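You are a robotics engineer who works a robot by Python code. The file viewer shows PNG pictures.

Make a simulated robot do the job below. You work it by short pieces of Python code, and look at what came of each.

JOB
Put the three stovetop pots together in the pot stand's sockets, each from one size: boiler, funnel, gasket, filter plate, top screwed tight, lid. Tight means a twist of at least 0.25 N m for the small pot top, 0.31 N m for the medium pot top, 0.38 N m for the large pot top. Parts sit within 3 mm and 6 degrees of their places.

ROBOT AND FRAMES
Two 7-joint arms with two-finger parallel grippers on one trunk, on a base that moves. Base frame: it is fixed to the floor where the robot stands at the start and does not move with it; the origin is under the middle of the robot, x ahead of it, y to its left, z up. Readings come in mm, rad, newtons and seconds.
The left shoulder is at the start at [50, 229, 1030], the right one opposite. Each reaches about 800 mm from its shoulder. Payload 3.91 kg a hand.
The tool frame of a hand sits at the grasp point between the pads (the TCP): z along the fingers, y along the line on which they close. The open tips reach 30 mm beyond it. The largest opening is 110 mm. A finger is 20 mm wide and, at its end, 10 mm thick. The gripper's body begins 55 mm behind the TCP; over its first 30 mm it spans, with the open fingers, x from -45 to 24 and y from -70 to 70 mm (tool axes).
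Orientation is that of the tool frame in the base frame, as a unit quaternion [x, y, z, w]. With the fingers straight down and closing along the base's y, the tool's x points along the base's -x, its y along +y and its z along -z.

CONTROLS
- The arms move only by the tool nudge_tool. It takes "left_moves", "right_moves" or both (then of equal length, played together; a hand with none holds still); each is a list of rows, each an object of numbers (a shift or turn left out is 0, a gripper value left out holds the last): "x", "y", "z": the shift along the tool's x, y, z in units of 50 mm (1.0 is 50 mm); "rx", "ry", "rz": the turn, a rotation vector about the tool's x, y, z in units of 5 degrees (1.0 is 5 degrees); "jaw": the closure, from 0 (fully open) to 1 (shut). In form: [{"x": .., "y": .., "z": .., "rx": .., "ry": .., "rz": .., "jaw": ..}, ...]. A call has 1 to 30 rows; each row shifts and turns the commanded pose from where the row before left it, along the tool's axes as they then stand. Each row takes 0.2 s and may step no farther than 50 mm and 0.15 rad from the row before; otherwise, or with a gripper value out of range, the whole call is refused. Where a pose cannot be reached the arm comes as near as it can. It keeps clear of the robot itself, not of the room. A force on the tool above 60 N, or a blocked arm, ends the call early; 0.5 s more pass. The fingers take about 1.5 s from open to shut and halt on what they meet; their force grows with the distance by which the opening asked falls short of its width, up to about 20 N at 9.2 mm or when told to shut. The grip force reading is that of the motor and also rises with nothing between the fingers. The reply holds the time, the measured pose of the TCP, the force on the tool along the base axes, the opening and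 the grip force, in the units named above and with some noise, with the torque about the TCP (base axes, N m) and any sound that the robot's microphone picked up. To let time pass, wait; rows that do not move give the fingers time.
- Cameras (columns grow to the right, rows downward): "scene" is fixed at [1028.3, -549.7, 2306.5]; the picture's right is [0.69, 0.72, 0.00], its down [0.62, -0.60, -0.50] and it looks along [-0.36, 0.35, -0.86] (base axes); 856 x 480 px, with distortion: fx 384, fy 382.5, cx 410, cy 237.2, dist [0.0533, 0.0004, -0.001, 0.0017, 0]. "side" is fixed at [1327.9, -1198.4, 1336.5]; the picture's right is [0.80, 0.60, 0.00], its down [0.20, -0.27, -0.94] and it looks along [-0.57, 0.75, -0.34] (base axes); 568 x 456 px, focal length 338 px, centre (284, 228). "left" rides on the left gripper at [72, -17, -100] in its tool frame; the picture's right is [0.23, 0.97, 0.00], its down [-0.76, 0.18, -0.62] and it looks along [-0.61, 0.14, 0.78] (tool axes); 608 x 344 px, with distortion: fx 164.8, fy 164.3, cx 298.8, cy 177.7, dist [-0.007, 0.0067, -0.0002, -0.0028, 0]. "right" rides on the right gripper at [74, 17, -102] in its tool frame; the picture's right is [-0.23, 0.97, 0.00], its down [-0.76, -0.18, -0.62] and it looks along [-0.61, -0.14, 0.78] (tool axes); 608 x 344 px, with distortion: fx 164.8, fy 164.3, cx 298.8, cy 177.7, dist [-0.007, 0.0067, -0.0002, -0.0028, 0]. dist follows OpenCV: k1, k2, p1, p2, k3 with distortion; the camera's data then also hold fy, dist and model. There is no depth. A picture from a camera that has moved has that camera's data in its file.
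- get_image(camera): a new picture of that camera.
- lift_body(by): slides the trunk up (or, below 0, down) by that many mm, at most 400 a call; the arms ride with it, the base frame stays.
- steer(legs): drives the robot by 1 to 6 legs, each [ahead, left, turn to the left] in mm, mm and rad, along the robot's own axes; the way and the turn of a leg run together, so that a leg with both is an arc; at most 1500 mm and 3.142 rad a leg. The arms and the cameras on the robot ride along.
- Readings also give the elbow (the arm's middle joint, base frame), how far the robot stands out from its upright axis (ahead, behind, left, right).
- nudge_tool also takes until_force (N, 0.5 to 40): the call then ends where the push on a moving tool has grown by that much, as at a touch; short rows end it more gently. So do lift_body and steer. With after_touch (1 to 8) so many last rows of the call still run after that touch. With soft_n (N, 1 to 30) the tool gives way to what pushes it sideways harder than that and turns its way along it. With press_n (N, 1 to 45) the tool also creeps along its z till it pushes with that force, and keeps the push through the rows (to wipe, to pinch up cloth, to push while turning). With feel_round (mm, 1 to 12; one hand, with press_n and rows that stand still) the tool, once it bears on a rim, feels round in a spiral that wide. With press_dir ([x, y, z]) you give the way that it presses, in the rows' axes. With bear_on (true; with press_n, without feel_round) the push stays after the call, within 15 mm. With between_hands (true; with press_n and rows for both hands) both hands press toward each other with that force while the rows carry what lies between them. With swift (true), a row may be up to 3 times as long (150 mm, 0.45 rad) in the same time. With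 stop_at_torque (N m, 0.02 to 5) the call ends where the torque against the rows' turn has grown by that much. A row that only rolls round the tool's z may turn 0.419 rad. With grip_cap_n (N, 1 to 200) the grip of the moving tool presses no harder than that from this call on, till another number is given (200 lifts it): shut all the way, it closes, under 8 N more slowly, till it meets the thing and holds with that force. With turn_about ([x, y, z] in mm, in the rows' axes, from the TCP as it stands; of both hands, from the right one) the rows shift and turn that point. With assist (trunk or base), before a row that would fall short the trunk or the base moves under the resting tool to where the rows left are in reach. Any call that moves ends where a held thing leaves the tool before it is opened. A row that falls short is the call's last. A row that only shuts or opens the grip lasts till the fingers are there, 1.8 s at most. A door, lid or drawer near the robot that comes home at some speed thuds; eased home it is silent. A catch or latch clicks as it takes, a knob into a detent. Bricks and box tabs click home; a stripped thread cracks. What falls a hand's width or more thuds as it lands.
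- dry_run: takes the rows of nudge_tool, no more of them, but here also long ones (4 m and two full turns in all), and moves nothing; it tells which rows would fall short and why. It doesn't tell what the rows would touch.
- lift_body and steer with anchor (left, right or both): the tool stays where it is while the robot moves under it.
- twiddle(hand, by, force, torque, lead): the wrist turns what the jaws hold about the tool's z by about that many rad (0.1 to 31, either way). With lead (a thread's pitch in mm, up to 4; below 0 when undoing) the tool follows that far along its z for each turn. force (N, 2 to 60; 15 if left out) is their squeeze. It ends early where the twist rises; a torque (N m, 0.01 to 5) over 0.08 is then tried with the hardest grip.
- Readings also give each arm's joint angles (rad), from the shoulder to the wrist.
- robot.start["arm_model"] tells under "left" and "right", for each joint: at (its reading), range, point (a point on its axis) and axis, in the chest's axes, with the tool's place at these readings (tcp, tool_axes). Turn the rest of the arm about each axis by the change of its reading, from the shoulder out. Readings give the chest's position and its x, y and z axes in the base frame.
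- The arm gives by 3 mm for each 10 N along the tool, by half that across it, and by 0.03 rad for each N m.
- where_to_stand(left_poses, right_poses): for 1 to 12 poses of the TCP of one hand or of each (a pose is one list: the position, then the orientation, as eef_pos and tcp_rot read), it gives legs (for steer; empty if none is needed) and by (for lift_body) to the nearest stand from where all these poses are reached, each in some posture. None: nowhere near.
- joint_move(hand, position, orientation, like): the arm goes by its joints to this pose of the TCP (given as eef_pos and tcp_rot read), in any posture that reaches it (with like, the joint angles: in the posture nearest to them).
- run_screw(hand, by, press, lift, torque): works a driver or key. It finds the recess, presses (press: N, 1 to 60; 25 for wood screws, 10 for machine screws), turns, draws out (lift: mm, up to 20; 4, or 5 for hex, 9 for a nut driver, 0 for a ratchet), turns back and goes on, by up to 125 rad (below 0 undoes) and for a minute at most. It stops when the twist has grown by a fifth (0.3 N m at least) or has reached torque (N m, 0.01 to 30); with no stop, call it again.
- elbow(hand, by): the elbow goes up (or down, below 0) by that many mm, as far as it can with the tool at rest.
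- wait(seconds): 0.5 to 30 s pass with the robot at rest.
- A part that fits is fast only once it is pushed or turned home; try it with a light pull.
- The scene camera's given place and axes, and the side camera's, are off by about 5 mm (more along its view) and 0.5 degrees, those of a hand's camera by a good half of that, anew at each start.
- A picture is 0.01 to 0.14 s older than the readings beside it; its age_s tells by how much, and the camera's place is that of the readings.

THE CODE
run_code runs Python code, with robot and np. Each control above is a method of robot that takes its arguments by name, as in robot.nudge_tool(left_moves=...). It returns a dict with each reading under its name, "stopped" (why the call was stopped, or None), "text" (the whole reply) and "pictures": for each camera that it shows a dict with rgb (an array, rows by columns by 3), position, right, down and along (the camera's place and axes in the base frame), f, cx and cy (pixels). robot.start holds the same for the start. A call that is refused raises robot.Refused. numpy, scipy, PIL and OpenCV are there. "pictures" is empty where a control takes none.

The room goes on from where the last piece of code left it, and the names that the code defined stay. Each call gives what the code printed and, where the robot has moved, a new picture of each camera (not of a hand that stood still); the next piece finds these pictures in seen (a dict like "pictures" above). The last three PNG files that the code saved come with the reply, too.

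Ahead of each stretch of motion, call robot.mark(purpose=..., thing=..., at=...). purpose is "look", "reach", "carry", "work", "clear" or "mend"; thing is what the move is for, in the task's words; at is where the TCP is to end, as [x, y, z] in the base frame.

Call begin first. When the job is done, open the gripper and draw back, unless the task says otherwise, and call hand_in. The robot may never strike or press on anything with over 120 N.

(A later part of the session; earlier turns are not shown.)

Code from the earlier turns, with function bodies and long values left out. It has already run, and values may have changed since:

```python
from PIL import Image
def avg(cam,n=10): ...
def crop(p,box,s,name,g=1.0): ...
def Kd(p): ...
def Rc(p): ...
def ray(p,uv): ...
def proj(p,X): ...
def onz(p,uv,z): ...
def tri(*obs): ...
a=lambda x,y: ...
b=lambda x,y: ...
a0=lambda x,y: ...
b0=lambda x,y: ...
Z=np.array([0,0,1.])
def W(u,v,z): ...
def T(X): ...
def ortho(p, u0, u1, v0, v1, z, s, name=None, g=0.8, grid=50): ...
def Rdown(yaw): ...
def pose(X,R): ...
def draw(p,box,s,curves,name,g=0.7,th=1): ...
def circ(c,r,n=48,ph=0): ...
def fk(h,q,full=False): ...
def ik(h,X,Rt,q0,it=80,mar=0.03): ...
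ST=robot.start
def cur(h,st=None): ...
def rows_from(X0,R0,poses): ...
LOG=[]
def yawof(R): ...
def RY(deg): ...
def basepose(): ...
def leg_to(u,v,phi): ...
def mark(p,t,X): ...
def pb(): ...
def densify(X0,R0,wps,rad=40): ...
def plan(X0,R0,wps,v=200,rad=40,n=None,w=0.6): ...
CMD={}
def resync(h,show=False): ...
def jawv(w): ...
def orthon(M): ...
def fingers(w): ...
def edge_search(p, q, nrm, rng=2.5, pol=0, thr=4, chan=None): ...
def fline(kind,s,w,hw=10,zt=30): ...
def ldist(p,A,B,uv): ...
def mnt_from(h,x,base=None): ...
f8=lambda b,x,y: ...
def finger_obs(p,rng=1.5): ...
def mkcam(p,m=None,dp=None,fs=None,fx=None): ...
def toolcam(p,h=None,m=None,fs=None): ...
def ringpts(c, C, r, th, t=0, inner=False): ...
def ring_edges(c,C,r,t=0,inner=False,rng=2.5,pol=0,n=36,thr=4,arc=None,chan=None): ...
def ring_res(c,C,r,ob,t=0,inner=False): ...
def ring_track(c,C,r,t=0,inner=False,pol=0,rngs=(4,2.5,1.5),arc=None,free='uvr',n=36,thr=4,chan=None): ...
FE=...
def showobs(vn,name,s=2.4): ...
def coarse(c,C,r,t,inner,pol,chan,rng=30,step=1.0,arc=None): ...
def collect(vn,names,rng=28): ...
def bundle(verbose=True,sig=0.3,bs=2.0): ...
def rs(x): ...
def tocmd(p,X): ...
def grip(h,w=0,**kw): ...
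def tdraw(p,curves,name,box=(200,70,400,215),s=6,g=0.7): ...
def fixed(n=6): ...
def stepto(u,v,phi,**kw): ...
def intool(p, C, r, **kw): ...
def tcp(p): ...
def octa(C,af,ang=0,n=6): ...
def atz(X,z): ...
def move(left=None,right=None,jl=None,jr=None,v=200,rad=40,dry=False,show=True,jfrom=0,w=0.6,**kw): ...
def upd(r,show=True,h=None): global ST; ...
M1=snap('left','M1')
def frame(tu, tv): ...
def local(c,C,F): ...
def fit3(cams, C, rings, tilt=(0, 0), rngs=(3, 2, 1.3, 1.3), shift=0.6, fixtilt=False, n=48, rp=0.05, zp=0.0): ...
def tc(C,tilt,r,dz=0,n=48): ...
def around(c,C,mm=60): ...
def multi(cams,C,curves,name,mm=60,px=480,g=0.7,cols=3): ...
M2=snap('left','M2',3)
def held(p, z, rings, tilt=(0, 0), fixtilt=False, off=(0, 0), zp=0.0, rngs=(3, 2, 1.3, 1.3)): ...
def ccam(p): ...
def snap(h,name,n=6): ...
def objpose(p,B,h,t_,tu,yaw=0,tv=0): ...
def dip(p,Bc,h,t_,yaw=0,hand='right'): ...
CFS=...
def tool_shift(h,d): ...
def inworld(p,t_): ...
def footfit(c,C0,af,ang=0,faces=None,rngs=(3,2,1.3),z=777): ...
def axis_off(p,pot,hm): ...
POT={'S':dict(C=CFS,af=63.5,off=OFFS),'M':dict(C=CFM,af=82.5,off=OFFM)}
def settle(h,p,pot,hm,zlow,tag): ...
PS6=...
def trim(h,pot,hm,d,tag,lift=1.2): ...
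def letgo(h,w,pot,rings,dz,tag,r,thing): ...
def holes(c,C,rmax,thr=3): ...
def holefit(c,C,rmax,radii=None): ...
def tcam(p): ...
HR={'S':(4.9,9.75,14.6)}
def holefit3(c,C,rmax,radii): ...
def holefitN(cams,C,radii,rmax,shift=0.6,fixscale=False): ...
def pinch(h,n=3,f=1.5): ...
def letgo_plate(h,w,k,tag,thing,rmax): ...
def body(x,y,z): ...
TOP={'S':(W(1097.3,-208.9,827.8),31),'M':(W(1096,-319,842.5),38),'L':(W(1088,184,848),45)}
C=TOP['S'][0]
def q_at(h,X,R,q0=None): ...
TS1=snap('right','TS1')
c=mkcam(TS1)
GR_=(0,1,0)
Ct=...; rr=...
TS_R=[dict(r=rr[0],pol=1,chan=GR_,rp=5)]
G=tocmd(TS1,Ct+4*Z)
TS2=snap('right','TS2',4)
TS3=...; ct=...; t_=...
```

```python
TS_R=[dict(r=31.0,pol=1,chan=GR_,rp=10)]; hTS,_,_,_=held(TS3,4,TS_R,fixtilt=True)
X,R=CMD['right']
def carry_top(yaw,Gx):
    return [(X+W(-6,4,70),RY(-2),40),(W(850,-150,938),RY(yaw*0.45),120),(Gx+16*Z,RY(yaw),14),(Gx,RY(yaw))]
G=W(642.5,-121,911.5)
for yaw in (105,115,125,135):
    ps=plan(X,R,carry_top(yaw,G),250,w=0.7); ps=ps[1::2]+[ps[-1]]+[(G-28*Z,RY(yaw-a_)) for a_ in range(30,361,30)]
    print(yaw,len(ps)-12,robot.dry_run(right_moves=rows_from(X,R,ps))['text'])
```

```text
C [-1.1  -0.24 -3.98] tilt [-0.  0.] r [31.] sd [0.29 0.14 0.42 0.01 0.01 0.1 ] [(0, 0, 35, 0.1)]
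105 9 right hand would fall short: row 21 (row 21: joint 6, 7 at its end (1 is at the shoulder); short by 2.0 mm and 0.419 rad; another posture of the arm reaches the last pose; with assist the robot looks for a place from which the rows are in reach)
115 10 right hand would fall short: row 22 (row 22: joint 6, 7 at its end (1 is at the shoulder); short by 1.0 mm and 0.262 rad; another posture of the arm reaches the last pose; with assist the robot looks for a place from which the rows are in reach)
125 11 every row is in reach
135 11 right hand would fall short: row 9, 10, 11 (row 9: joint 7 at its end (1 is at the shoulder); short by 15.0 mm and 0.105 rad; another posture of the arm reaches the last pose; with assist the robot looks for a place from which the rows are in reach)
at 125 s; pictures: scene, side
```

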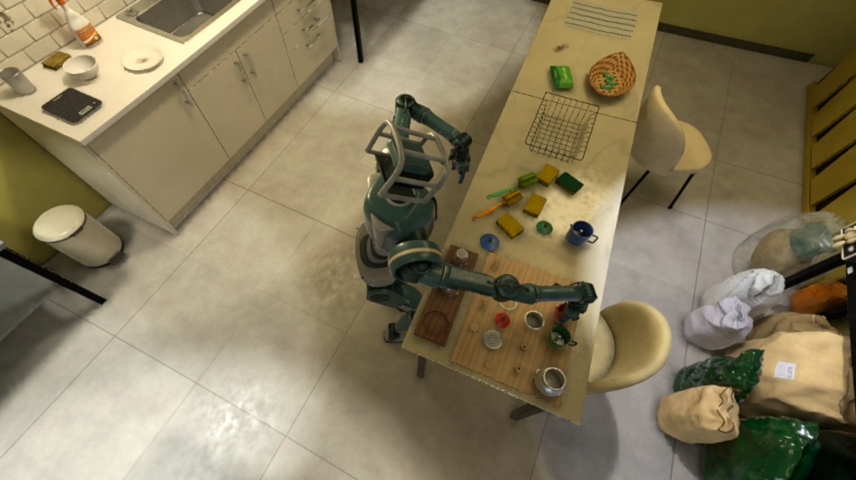

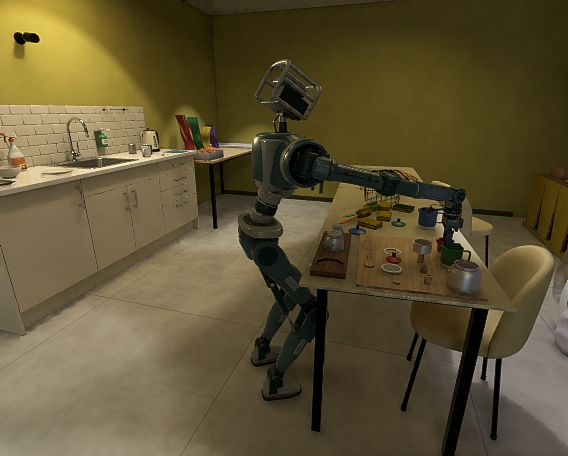

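```python
mark('carry','small pot top',W(642.5,-121,888))
move(right=carry_top(118,G),v=190,w=0.65)
TS4=snap('right','TS4'); c=mkcam(TS4); t_,_,_,ct=held(TS4,4,TS_R,fixtilt=True)
f=footfit(c,CFS,64.3); print(T(f[0]),f[1:]); hb=hTS+np.array([0,0,-66.5]); P_=inworld(TS4,hb); print('collar',T(P_))
fm=holefitN([c],W(642.7,-264,841),HR['M'],22,fixscale=True)
multi([c],W(642.5,-121,815),[octa(f[0],64.3,f[1]),circ(P_,28),circ(atz(f[0],829),23.6)],'a.png',60,900,0.6)
```

```text
t=129.6 stop=None
 right uvz=[ 641.78 -120.63  911.1 ] yaw=118.1 tilt=[0. 0.] F=[-0.44 -1.01 -0.8 ] M=[-0.03 -0.02  0.01] open=61.6 grip=20.1 q=[ 1.31  0.44 -1.51  2.24 -1.79  1.67 -2.87]
 stops so far: 1
  err right [-0.72  0.37 -0.4 ]
C [-0.97 -0.27 -4.08] tilt [-0.  0.] r [31.] sd [0.31 0.13 0.43 0.01 0.01 0.1 ] [(0, 0, 29, 0.09)]
[ 642.64 -120.78  777.  ] (np.float64(0.032705674818573324), 23, 0.14958964664106458)
collar [ 642.88 -121.82  840.89]
numpy/_core/fromnumeric.py:3860: RuntimeWarning: Mean of empty slice.
  return _methods._mean(a, axis=axis, dtype=dtype,
numpy/_core/_methods.py:144: RuntimeWarning: invalid value encountered in scalar divide
  ret = ret.dtype.type(ret / rcount)
Traceback (most recent call last):
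  File "code71", line 6, in <module>
    fm=holefitN([c],W(642.7,-264,841),HR['M'],22,fixscale=True)
  File "code61", line 15, in holefitN
    r=least_squares(res,x,x_scale='jac'); x=r.x
  File "code61", line 11, in res
    o=c['position']+(x[6+3*(i-1):6+3*i] if i else 0); v=ray(c,uv); P_=o+v*(((x[:3]-o)@n_)/(v@n_))[:,None]
                                                        ~~~^^^^^^
  File "code3", line 11, in ray
    n=cv2.undistortPointsIter(uv,K,d,None,None,(3,50,1e-9)).reshape(-1,2)
      ~~~~~~~~~~~~~~~~~~~~~~~^^^^^^^^^^^^^^^^^^^^^^^^^^^^^^
cv2.error: OpenCV(4.12.0) /io/opencv/modules/calib3d/src/undistort.dispatch.cpp:347: error: (-215:Assertion failed) CV_IS_MAT(_src) && CV_IS_MAT(_dst) && (_src->rows == 1 || _src->cols == 1) && (_dst->rows == 1 || _dst->cols == 1) && _src->cols + _src->rows - 1 == _dst->rows + _dst->cols - 1 && (CV_MAT_TYPE(_src->type) == CV_32FC2 || CV_MAT_TYPE(_src->type) == CV_64FC2) && (CV_MAT_TYPE(_dst->type) == CV_32FC2 || CV_MAT_TYPE(_dst->type) == CV_64FC2) in function 'cvUndistortPointsInternal'
at 130 s; pictures: scene, right, side
```

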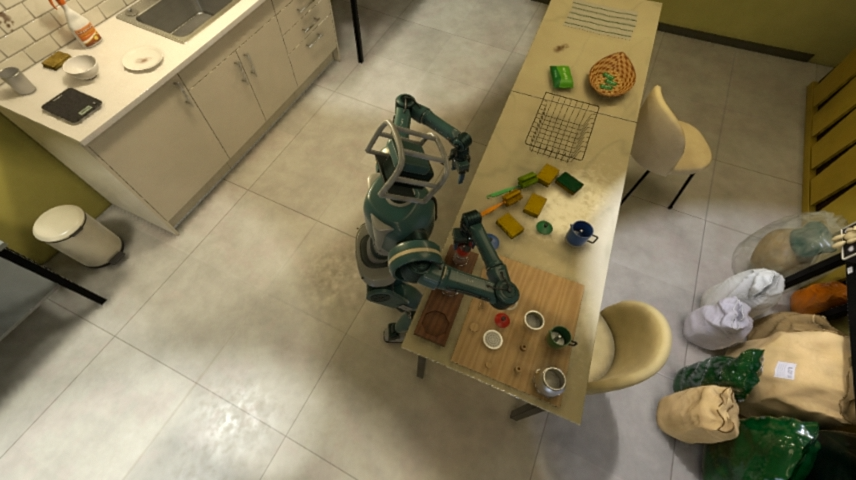

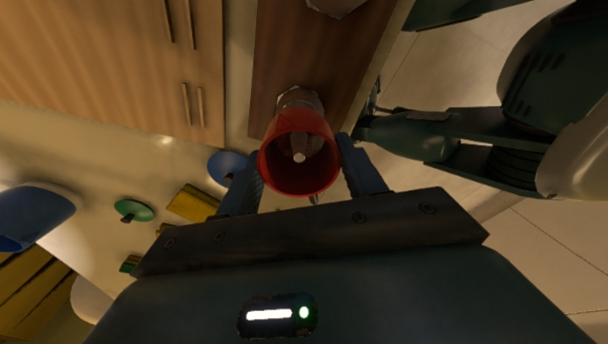

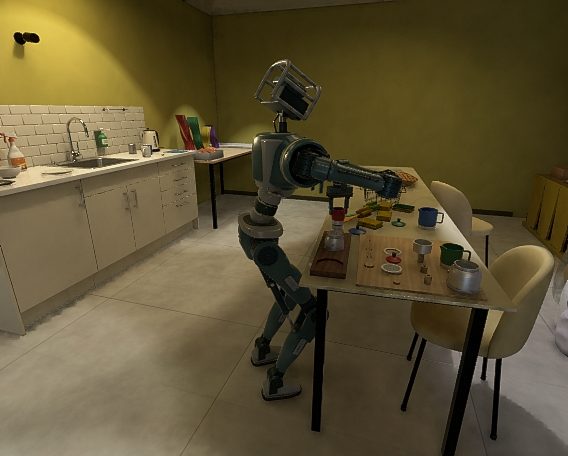

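```python
multi([c],W(642.5,-121,815),[octa(f[0],64.3,f[1]),circ(P_,28),circ(atz(f[0],829),23.6),circ(atz(f[0],810),24.3)],'a.png',50,900,0.5)
S3,D3=fixed(8)
multi([mkcam(D3)],W(642.5,-121,850),[circ(P_,28,16),circ(atz(f[0],829),23.6,16)],'b.png',90,900,0.6)
for af in (63,64.3,65.5): print(af,T(footfit(c,CFS,af)[0]),T(footfit(mkcam(PS6),CFS,af)[0]))
```

```text
Traceback (most recent call last):
  File "code72", line 5, in <module>
    for af in (63,64.3,65.5): print(af,T(footfit(c,CFS,af)[0]),T(footfit(mkcam(PS6),CFS,af)[0]))
                                                                               ^^^
NameError: name 'PS6' is not defined
at 130 s; pictures: a.png, b.png
```

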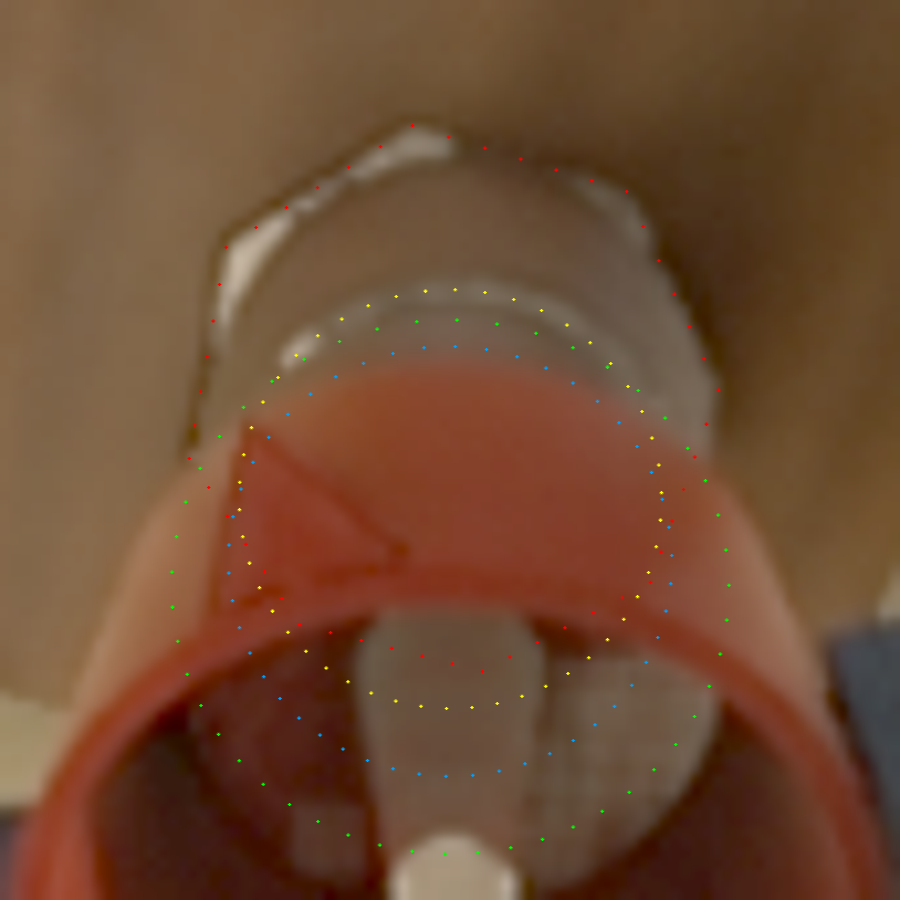

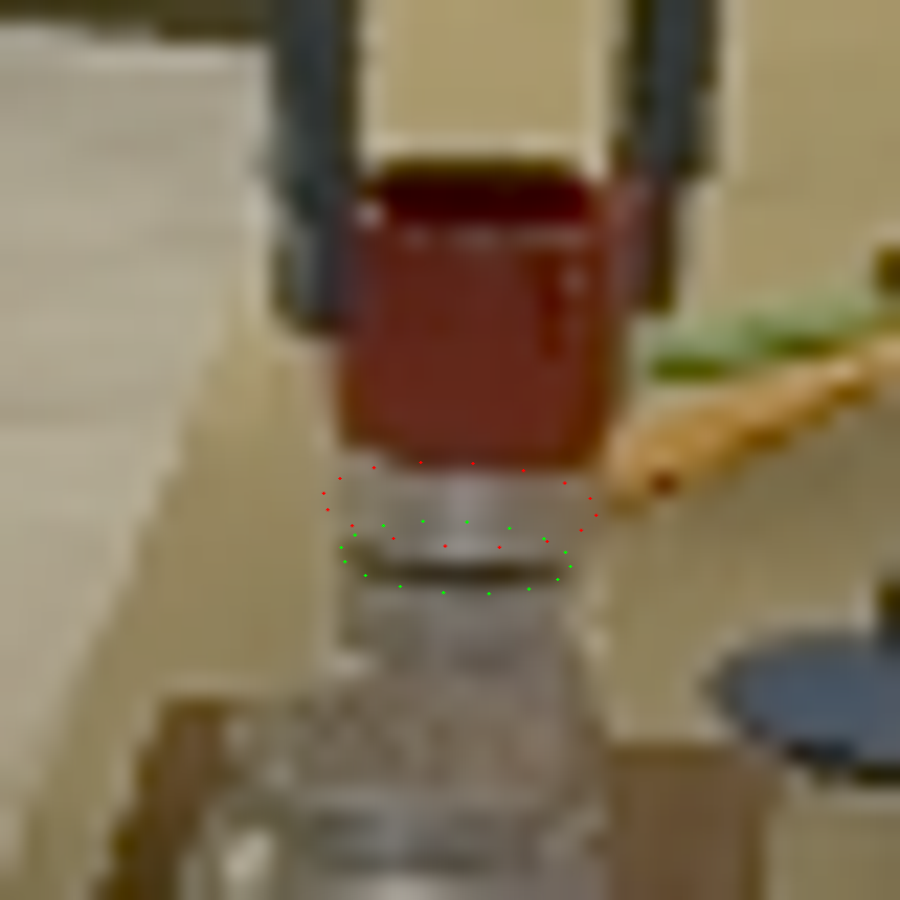

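```python
POT['S2']=dict(C=CFS,af=64.3,off=W(0.3,0.1,47.8))
d,f=axis_off(TS4,POT['S2'],hb); R=CMD['right'][1]
G=atz(CMD['right'][0]+d,905)
move(right=[(G+3*Z,R,2),(G,R)],v=25,until_force=3)
TS5=snap('right','TS5',5); d,f=axis_off(TS5,POT['S2'],hb); print('off',T(d),f[1:])
if not ST['stopped'] and np.hypot(*d[:2])<2:
    G=CMD['right'][0]+atz(d,0)*0.8
    move(right=[(G-2*Z,R,0.7),(G-26*Z,R)],v=14,until_force=3)
    TS6=snap('right','TS6',5); d,f=axis_off(TS6,POT['S2'],hb); print('off',T(d),f[1:]); held(TS6,4,TS_R)
    S3,D3=fixed(6); multi([mkcam(D3)],W(642.5,-121,840),[circ(inworld(TS6,hb),28,16)],'b.png',90,700,0.6)
```

```text
t=130.4 stop=None
 right uvz=[ 640.67 -119.92  904.2 ] yaw=118.1 tilt=[ 0.08 -0.08] F=[ 0.38  0.38 -0.7 ] M=[-0.04  0.02  0.02] open=61.6 grip=20.0 q=[ 1.3   0.43 -1.53  2.24 -1.81  1.67 -2.87]
 stops so far: 1
  err right [-1.89 -0.07 -0.8 ]
off [  0.27  -0.02 -10.28] (np.float64(-0.06256098575967342), 22, 0.13648341638242004)
t=132.1 stop=stopped in row 6 (right hand): the force on the tool changed by as much as was asked; the commanded pose now lies on the row's line, as far along as the tool got
 right uvz=[ 642.55 -118.89  894.5 ] yaw=118.0 tilt=[ 0.08 -0.08] F=[ 0.2   0.46 -3.  ] M=[-0.02 -0.04 -0.03] open=61.4 grip=19.9 q=[ 1.29  0.44 -1.55  2.23 -1.83  1.65 -2.88]
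 stops so far: 1
  cmd [ 642.77 -119.87  894.51]
off [ 0.21  1.21 -0.33] (np.float64(-0.29961581077980287), 27, 0.13424719955076353)
C [-0.96 -0.26 -4.46] tilt [-1.08 -0.03] r [31.] sd [0.36 0.15 0.62 0.84 0.54 0.1 ] [(0, 0, 29, 0.06)]
at 132 s; pictures: scene, right, side, b.png
```

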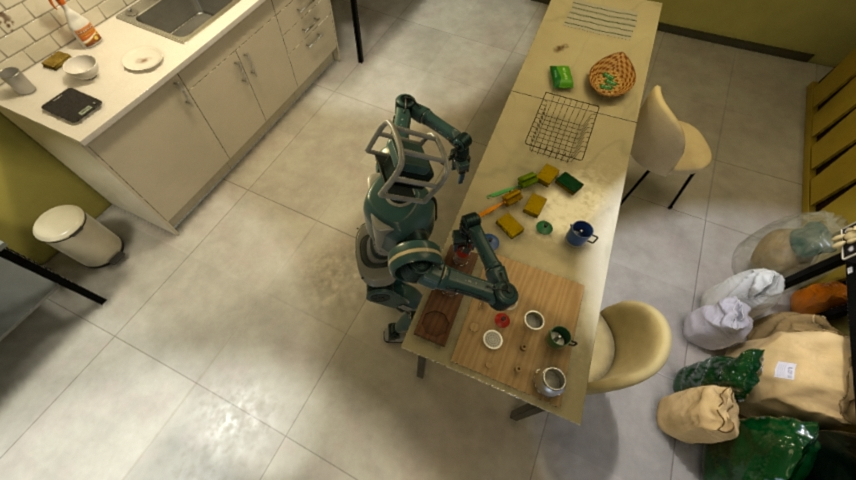

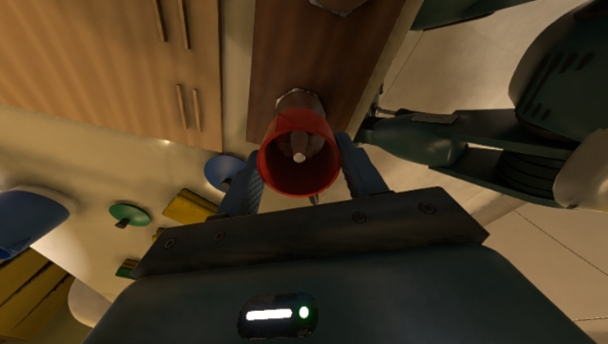

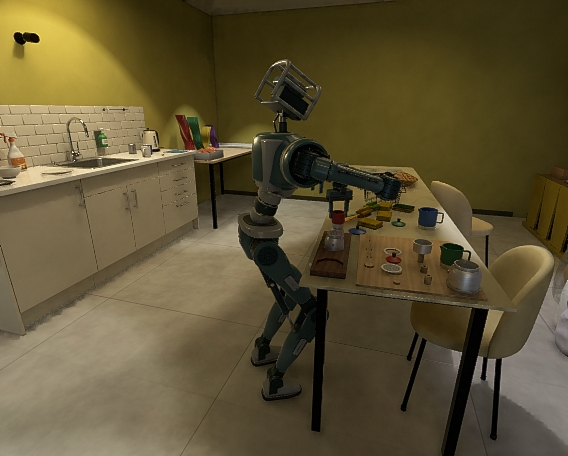

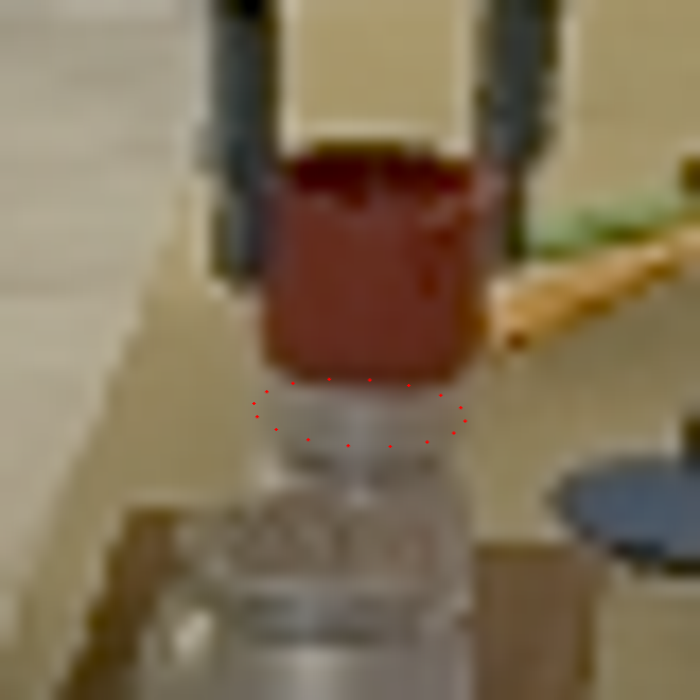

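```python
def screw(h,deg,step,tq,hm,press=3,show=True):
    n=int(np.ceil(abs(deg)/step)); assert n<=30
    X0,R0_=cur(h); y0=yawof(R0_); q0=ST[h+'_joint angles'][6]
    kw=dict(press_n=press) if press else {}
    r=robot.nudge_tool(**{h+'_moves':[{'rz':deg/n/5}]*n},stop_at_torque=tq,turn_about=[float(-hm[0]),float(hm[1])*0.5,0.],**kw)
    upd(r,True,h); X,R=cur(h); CMD[h]=(X,R)
    print('  turned %.1f (wrist %.1f), sank %.1f'%((y0-yawof(R))%360,np.degrees(ST[h+'_joint angles'][6]-q0),X0[2]-X[2])); return r
mark('work','small pot top',CMD['right'][0]-3*Z)
screw('right',120,10,0.12,hTS)
TS7=snap('right','TS7',4); d,f=axis_off(TS7,POT['S2'],hb); print('off',T(d),f[1:]); held(TS7,4,TS_R);
```

```text
t=135.0 stop=None
 right uvz=[ 643.69 -120.26  893.3 ] yaw=-2.0 tilt=[-0.3  -0.28] F=[ 0.3  -1.55  3.3 ] M=[-0.02  0.01  0.02] open=61.4 grip=19.5 q=[ 1.1   0.43 -1.38  2.23 -1.92  1.81 -0.85]
 stops so far: 1
  turned 120.0 (wrist 116.3), sank 1.2
off [0.   0.05 1.73] (np.float64(-4.023826239095019), 25, 0.17866305790881554)
C [-0.82 -0.24 -4.55] tilt [-0.54 -0.02] r [31.] sd [0.36 0.15 0.6  0.81 0.66 0.1 ] [(0, 0, 31, 0.09)]
at 135 s; pictures: scene, right, side
```

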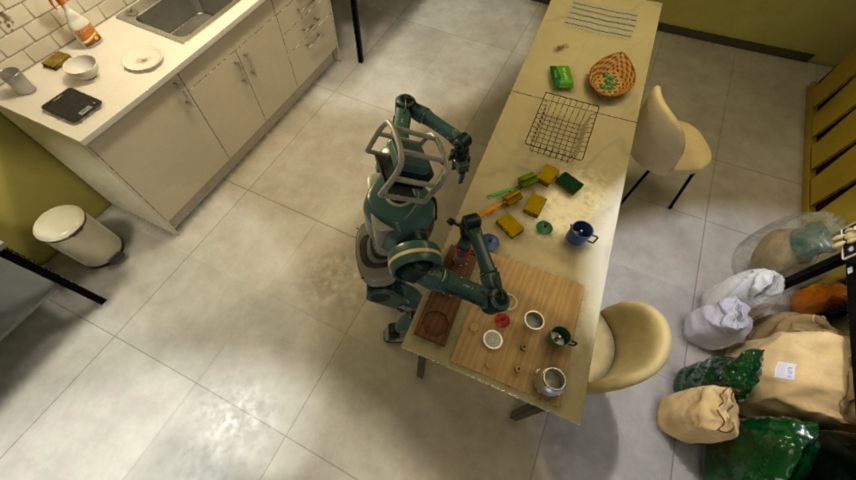

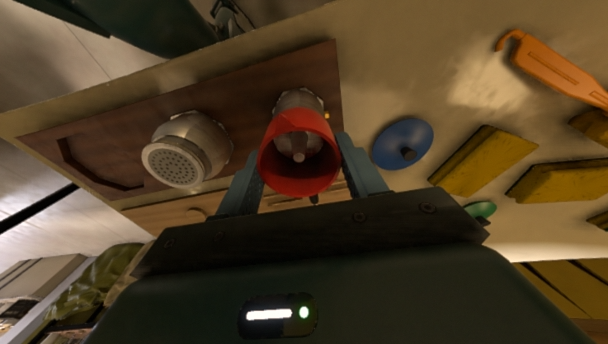

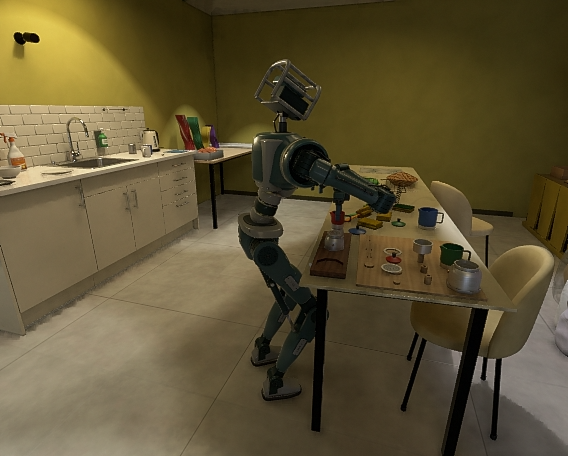

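```python
r=screw('right',100,8,0.12,hTS)
if not r['stopped']: r=screw('right',108,4.5,0.12,hTS)
TS8=snap('right','TS8',4); d,f=axis_off(TS8,POT['S2'],hb); print('off',T(d),f[1:]); held(TS8,4,TS_R);
```

```text
t=138.1 stop=None
 right uvz=[ 642.59 -121.53  892.3 ] yaw=-101.8 tilt=[-0.15 -0.21] F=[-1.36 -1.37 -0.4 ] M=[-0.11  0.17  0.06] open=61.4 grip=19.7 q=[ 0.89  0.38 -1.2   2.23 -2.05  2.    0.81]
 stops so far: 1
  turned 99.8 (wrist 95.1), sank 1.0
t=143.3 stop=None
 right uvz=[ 641.78 -119.64  891.5 ] yaw=150.2 tilt=[-0.31 -0.1 ] F=[-0.48  0.65  0.1 ] M=[-0.03 -0.03  0.06] open=61.4 grip=19.9 q=[ 0.85  0.36 -1.17  2.23 -2.08  2.03  2.67]
 stops so far: 1
  turned 108.0 (wrist 106.8), sank 0.8
off [-0.41  0.46  2.46] (np.float64(-3.5260168435159587), 26, 0.13832095279713208)
C [ 2.7  -0.91 -7.11] tilt [ 0.8  -0.09] r [31.] sd [0.57 0.23 0.91 0.92 0.64 0.1 ] [(0, 0, 31, 0.09)]
at 143 s; pictures: scene, right, side
```

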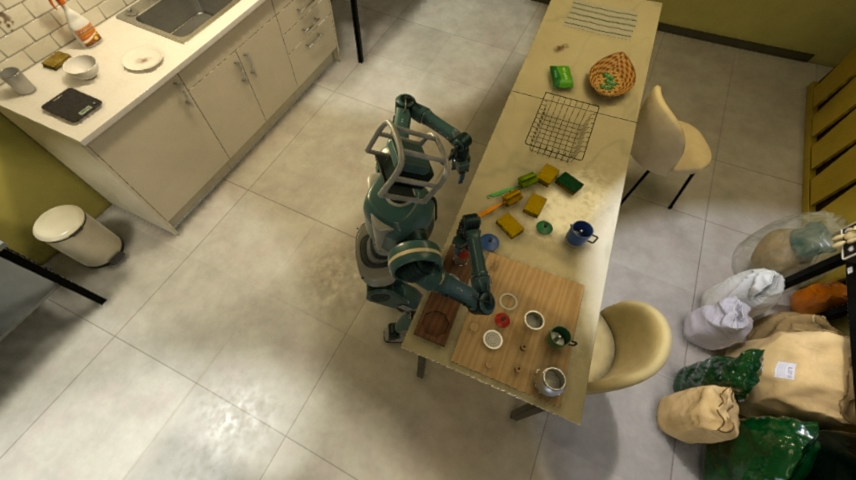

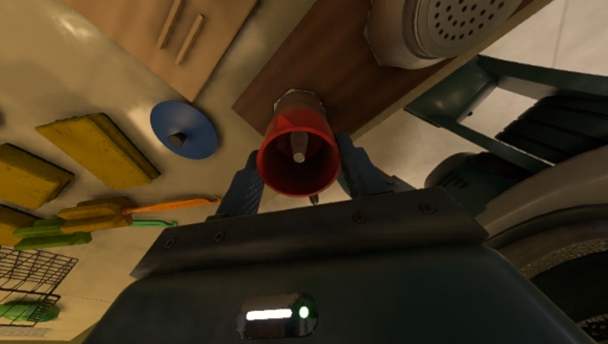

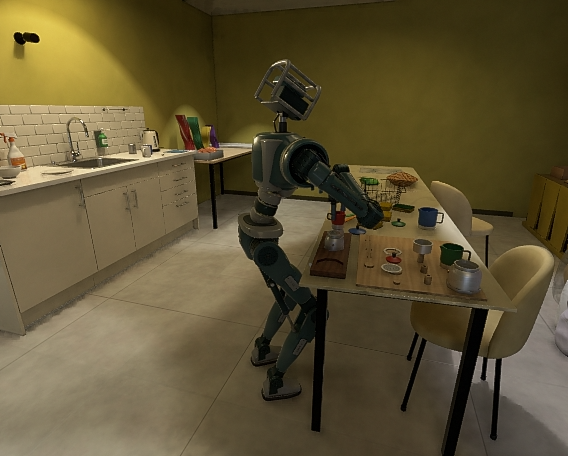

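```python
print('elbow',T(ST['right_elbow']),[T(l['right_elbow']) for l in LOG[-5:-1]]); print(ST['text'])
ct=tcam(TS8); t_,tl,_,_=held(TS8,4.5,[dict(r=31.0,pol=1,chan=GR_,rp=10,arc=(-60,60)),dict(r=29,pol=-1,inner=True,chan=(-1,0,0),arc=(150,210))][:1],fixtilt=True,off=(-1,0))
Image.fromarray(np.hstack([draw(tcam(p),(245,80,355,210),6,[circ(W(*hTS),31)],None,0.55) for p in (TS4,TS8)])).save('a.png')
S3,D3=fixed(6); multi([mkcam(D3)],W(642.5,-121,840),[circ(inworld(TS8,hb),28,16)],'b.png',90,700,0.6)
```

```text
elbow [ 777.26 -355.07  956.4 ] [array([ 830.54, -347.25, 1072.4 ]), array([ 829.83, -350.87, 1066.9 ]), array([ 811.94, -358.11, 1016.  ]), array([ 786.71, -358.66,  963.1 ])]
time: 143.3
left_eef_pos: [367.5, 391.2, 932.6]
left_tcp_rot: [-0.535, 0.845, 0.001, 0.001]
left_ft_force: [0.4, 1.3, 1.1]
left_moment: [0.02, 0.02, 0.04]
left_opening: 72.4
left_grip_force: 0.1
left_joint angles: [1.487, 1.405, -1.573, 2.278, -1.637, 1.515, -2.093]
left_elbow: [70.3, 349.3, 1138.9]
right_eef_pos: [636.0, 147.3, 891.5]
right_tcp_rot: [0.999, -0.054, -0.002, 0.002]
right_ft_force: [-0.7, 0.4, 0.1]
right_moment: [-0.02, -0.04, 0.06]
right_opening: 61.4
right_grip_force: 19.9
right_joint angles: [0.848, 0.356, -1.168, 2.227, -2.08, 2.03, 2.672]
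right_elbow: [854.4, -14.2, 956.4]
right joints allow a turn about the tool's z of: [0.175, -5.934]
trunk travel left (down, up): [-367.0, 136.0]
robot x, y, heading: [436.2, -58.5, 0.958]
stands out: [376.0, 295.0, 594.0, 386.0]
chest position: [433.9, -59.8, 1147.8]
chest axes: [[0.5795, 0.815, 0.0002], [-0.815, 0.5795, -0.0001], [-0.0002, -0.0001, 1.0]]
stops so far: 1
C [ 0.89 -0.53 -5.77] tilt [-0. -0.] r [31.] sd [1.63 0.46 1.59 0.01 0.01 0.1 ] [(0, 0, 41, 0.07)]
at 143 s; pictures: a.png, b.png
```

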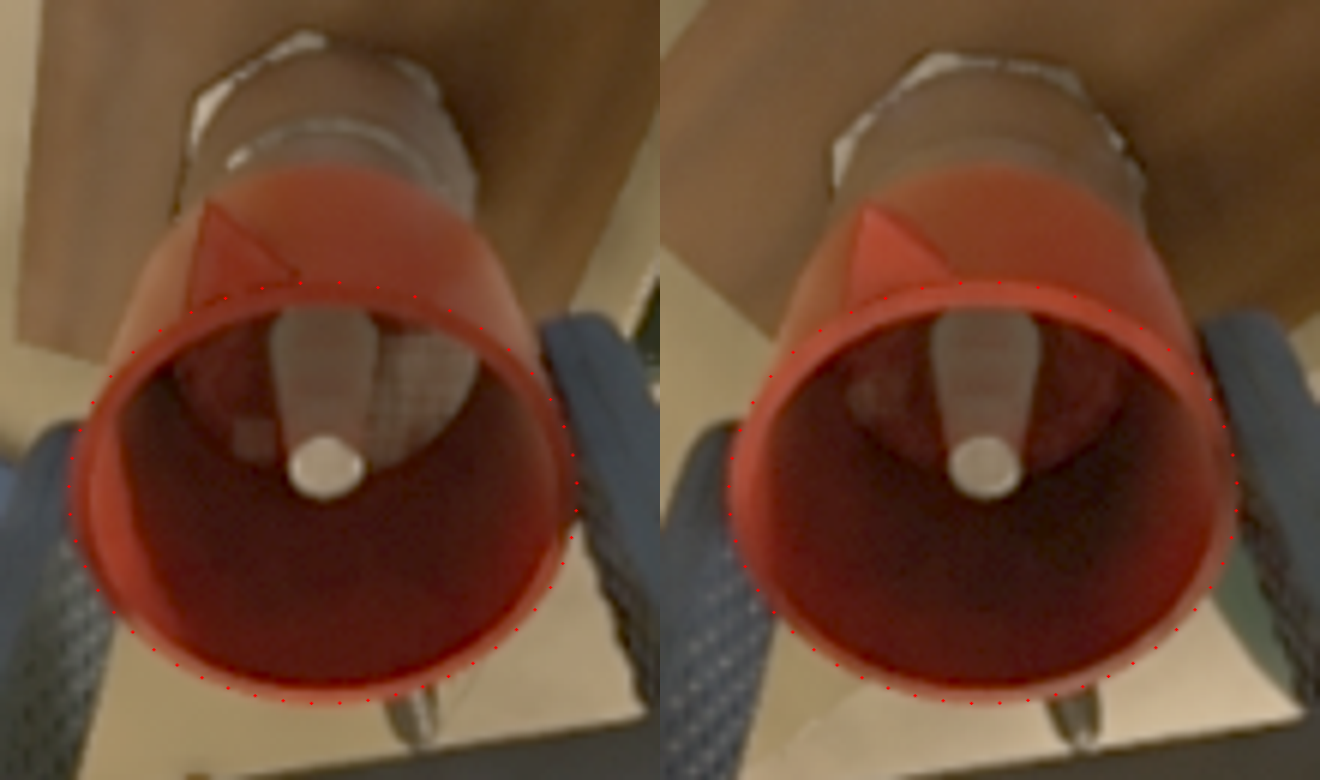

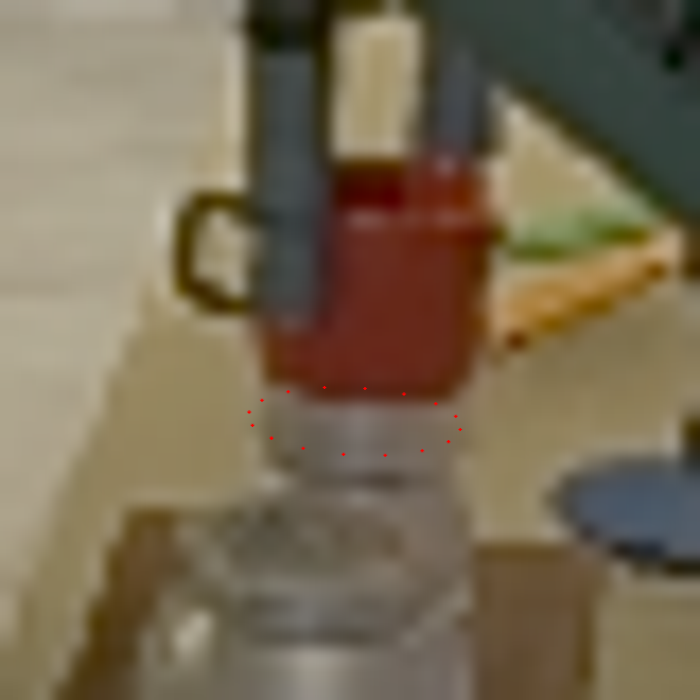

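```python
def rewind(h,axis,deg,w_open,rise=37):
    grip(h,w_open)
    X,R=CMD[h]; y0=yawof(R); A_=atz(axis,X[2]); ps=[]
    for f_,a_ in ((0.2,2),(0.55,8),(0.85,16),(1,24)): ps.append((X+(A_-X)*f_+rise*f_*Z,RY(y0+a_)))
    rows=rows_from(X,R,ps); m=deg-48; n=int(np.ceil(m/22))
    rows+=[{'rz':-m/n/5}]*n
    X1,R1_=A_+rise*Z,RY(y0+deg-24); ps=[(A_+rise*f_*Z,RY(y0+deg-a_)) for f_,a_ in ((0.9,16),(0.65,8),(0.38,2),(0.12,0),(0,0))]
    rows+=rows_from(X1,R1_,ps)
    d=robot.dry_run(**{h+'_moves':rows}); print(d['text']); assert 'every row' in d['text']
    upd(robot.nudge_tool(**{h+'_moves':rows}),True,h); CMD[h]=ps[-1]; print('elbow',T(ST[h+'_elbow']))
AX=inworld(TS8,hTS); print(T(AX))
mark('work','small pot top',atz(AX,891))
rewind('right',AX,210,78)
TS9=snap('right','TS9',4); t_,tl,_,ct=held(TS9,4.5,TS_R,fixtilt=True)
multi([ct],W(0,0,-15),[circ(W(*t_),31)],'a.png',55,700,0.6)
```

```text
[ 643.32 -119.75  888.84]
t=143.9 stop=None
 right uvz=[ 641.17 -120.79  891.5 ] yaw=150.2 tilt=[-0.31 -0.1 ] F=[-0.42  0.29 -0.2 ] M=[ 0.02  0.04 -0.04] open=77.6 grip=0.1 q=[ 0.87  0.36 -1.19  2.23 -2.07  2.01  2.68]
 stops so far: 1
every row is in reach
t=147.7 stop=None
 right uvz=[ 643.75 -121.38  890.1 ] yaw=0.1 tilt=[0.02 0.11] F=[ 0.02 -0.45  1.1 ] M=[-0.01  0.01 -0.02] open=77.6 grip=0.1 q=[ 1.4   0.44 -1.66  2.23 -1.8   1.54 -0.81]
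 stops so far: 1
elbow [ 836.06 -348.35 1095.2 ]
C [ 0.1  -1.08 -4.08] tilt [-0.  0.] r [31.] sd [0.28 0.12 0.43 0.01 0.01 0.1 ] [(0, 0, 36, 0.1)]
at 148 s; pictures: scene, right, side, a.png
```

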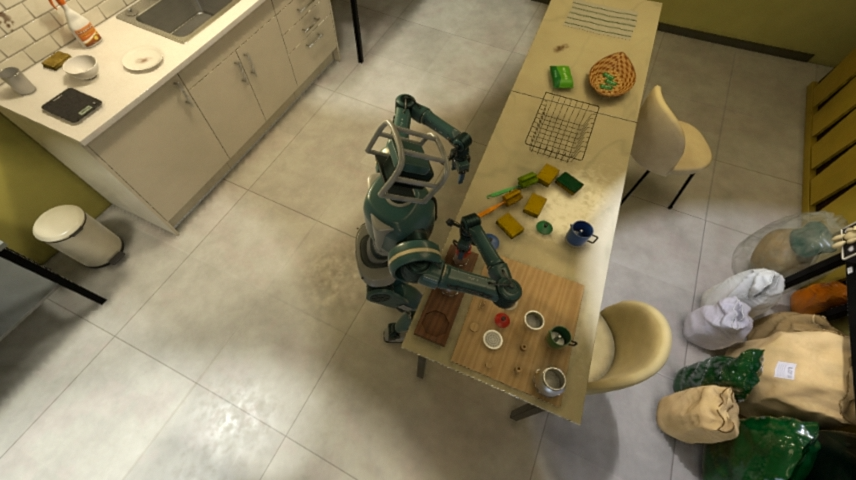

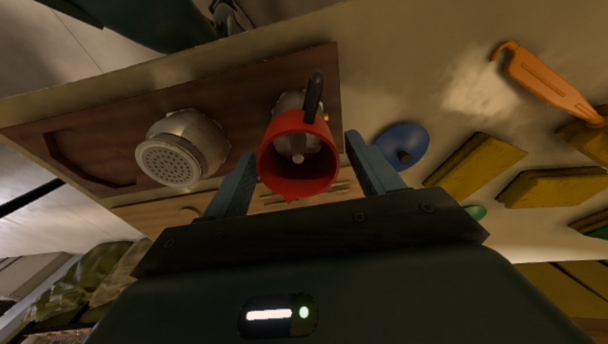

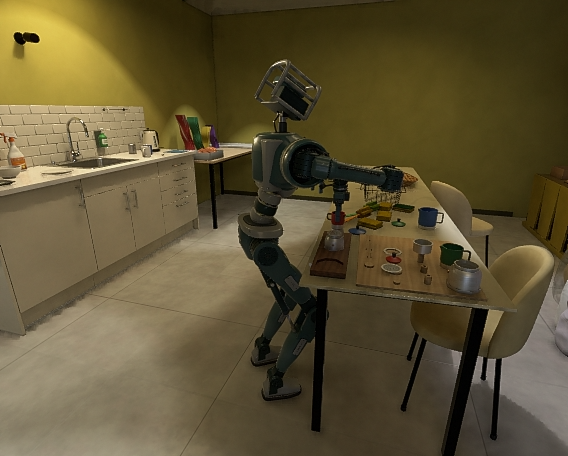

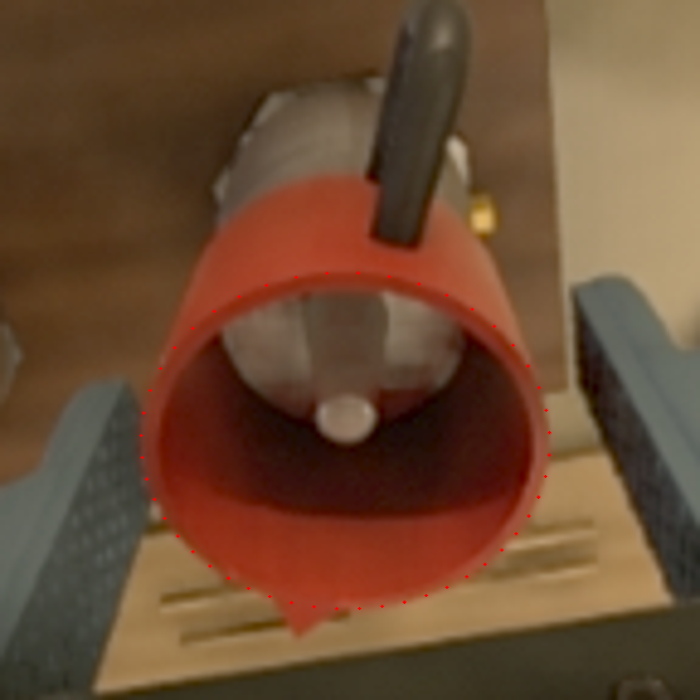

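```python
upd(robot.nudge_tool(right_moves=[{'y':-0.8/50},{'jaw':1.0}]),True,'right'); CMD['right']=cur('right')
h2=np.array([0.1,0,-4.])
r=screw('right',140,5,0.12,h2)
TS10=snap('right','TS10',4); print('elbow',T(ST['right_elbow']))
```

```text
t=148.9 stop=None
 right uvz=[ 644.7 -120.7  889.1] yaw=0.1 tilt=[0.02 0.11] F=[-0.21  0.53  1.  ] M=[-0.05 -0.01  0.04] open=61.5 grip=19.6 q=[ 1.4   0.45 -1.66  2.23 -1.8   1.54 -0.81]
 stops so far: 1
t=155.0 stop=None
 right uvz=[ 642.6  -120.76  888.6 ] yaw=-140.0 tilt=[-0.21 -0.15] F=[-2.78 -1.62  0.5 ] M=[-0.04  0.17  0.09] open=61.5 grip=20.4 q=[ 1.16  0.44 -1.45  2.23 -1.9   1.74  1.58]
 stops so far: 1
  turned 140.1 (wrist 136.6), sank 0.5
elbow [ 820.73 -359.22 1034.  ]
at 155 s; pictures: scene, right, side
```

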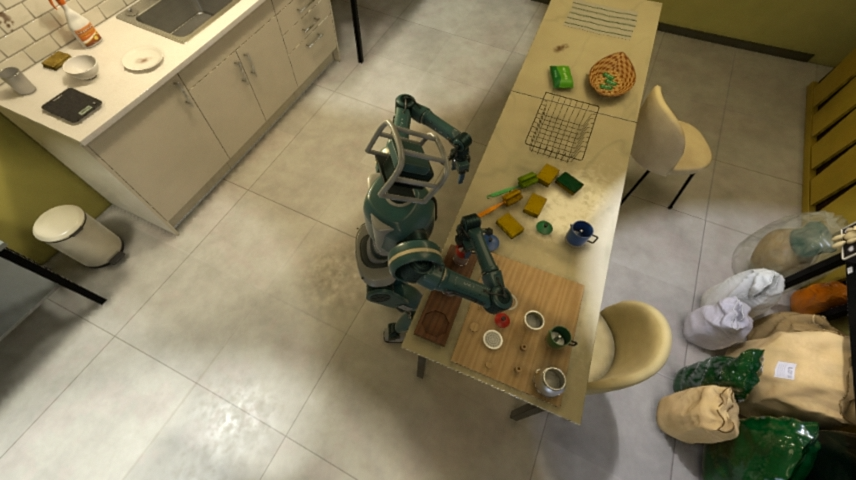

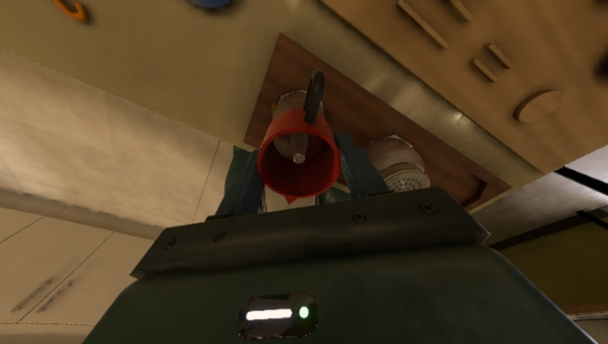

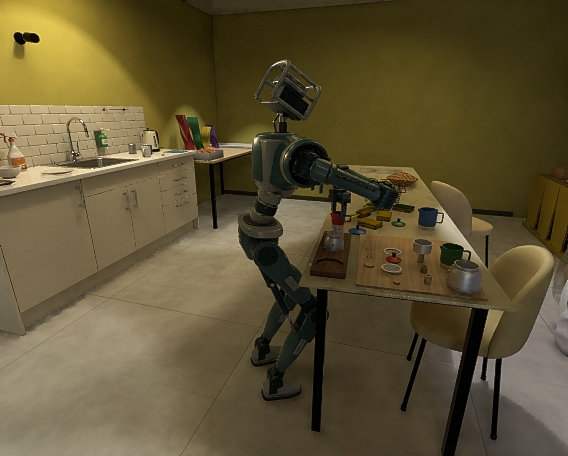

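```python
r=screw('right',72,3,0.15,h2)
print('elbow',T(ST['right_elbow']))
```

```text
t=160.2 stop=None
 right uvz=[ 642.49 -121.26  888.7 ] yaw=148.4 tilt=[ 0.1  -0.31] F=[-2.84 -0.51  3.6 ] M=[-0.17  0.22  0.02] open=61.5 grip=20.4 q=[ 1.01  0.41 -1.31  2.23 -1.98  1.89  2.78]
 stops so far: 1
  turned 71.6 (wrist 68.7), sank -0.1
elbow [ 803.26 -359.99  995.5 ]
at 160 s; pictures: scene, right, side
```

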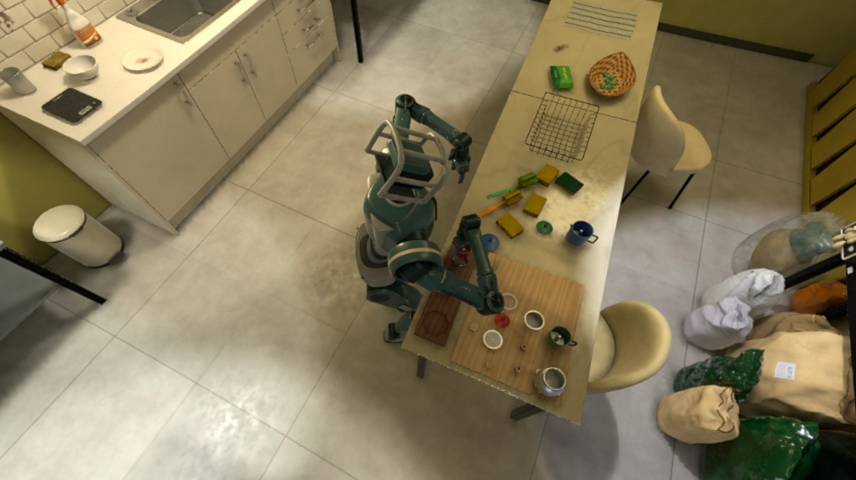

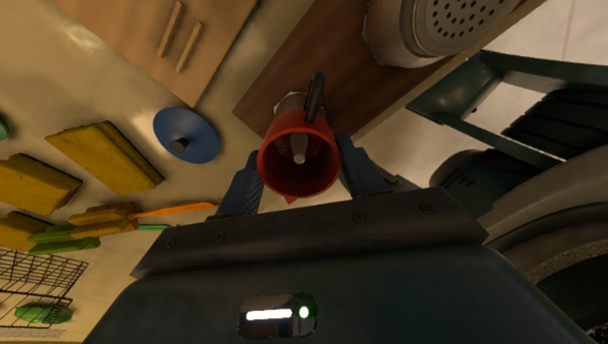

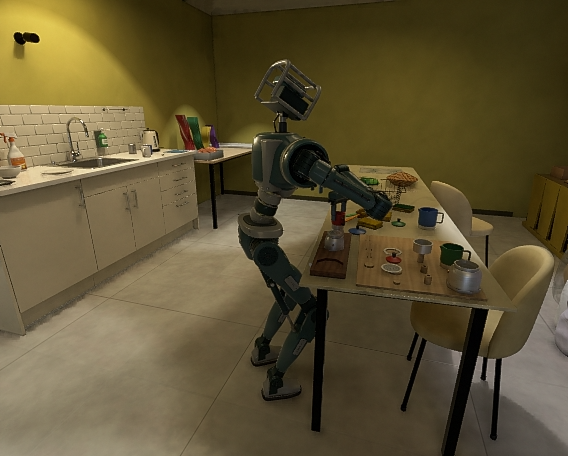

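```python
TS11=snap('right','TS11',6)
for p in (TS8,TS11):
    c=mkcam(p); f=footfit(c,CFS,64.3); print('foot',T(f[0]),f[1:],'tcp',T(tcp(p)))
    Cm,_,_=holefitN([c],W(642.7,-264,841),HR['M'],22,fixscale=True); print('plate M below tcp',tcp(p)[2]-Cm[2])
    Cl,_,rr=fit3([c],FE['lidB'][0],[dict(r=45.1,pol=1,chan=(1,0,0),t=1.5,rp=20)],fixtilt=True); print('lid B below tcp',tcp(p)[2]-Cl[2])
Image.fromarray(np.hstack([draw(tcam(p),(245,60,355,210),6,[circ(W(0,0,-4),31)],None,0.55) for p in (TS8,TS11)])).save('a.png')
S4,D4=fixed(8)
Image.fromarray(np.hstack([draw(mkcam(d_),(318,200,358,258),16,[],None,0.6) for d_ in (D3,D4)])).save('b.png')
```

```text
foot [ 642.25 -119.51  777.  ] (np.float64(-3.5260168435159587), 26, 0.13832095279713208) tcp [ 642.27 -119.4   892.82]
holes C [ 639.04 -264.17  837.96] tilt [-0.86  2.63] scale 1.0000 sd [0.22 0.9  1.3  0.83 0.79 0.  ] [31] 35.4
plate M below tcp 54.867107812575796
C [732.96  20.79 759.9 ] tilt [-0. -0.] r [45.1] sd [0.2  0.89 0.92 0.01 0.01 0.05] [(0, 0, 42, 0.17)]
lid B below tcp 132.9255471301184
foot [ 643.02 -120.47  777.  ] (np.float64(-3.3678041281411426), 21, 0.15984305123887427) tcp [ 643.87 -121.43  890.39]
holes C [ 639.94 -264.09  838.87] tilt [1.16 0.81] scale 1.0000 sd [0.26 1.06 1.54 0.97 0.98 0.  ] [32] 39.3
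plate M below tcp 51.52093029206628
C [734.34  20.79 758.19] tilt [-0. -0.] r [45.1] sd [0.23 0.87 0.88 0.01 0.01 0.05] [(0, 0, 42, 0.18)]
lid B below tcp 132.19415280783483
at 160 s; pictures: a.png, b.png
```

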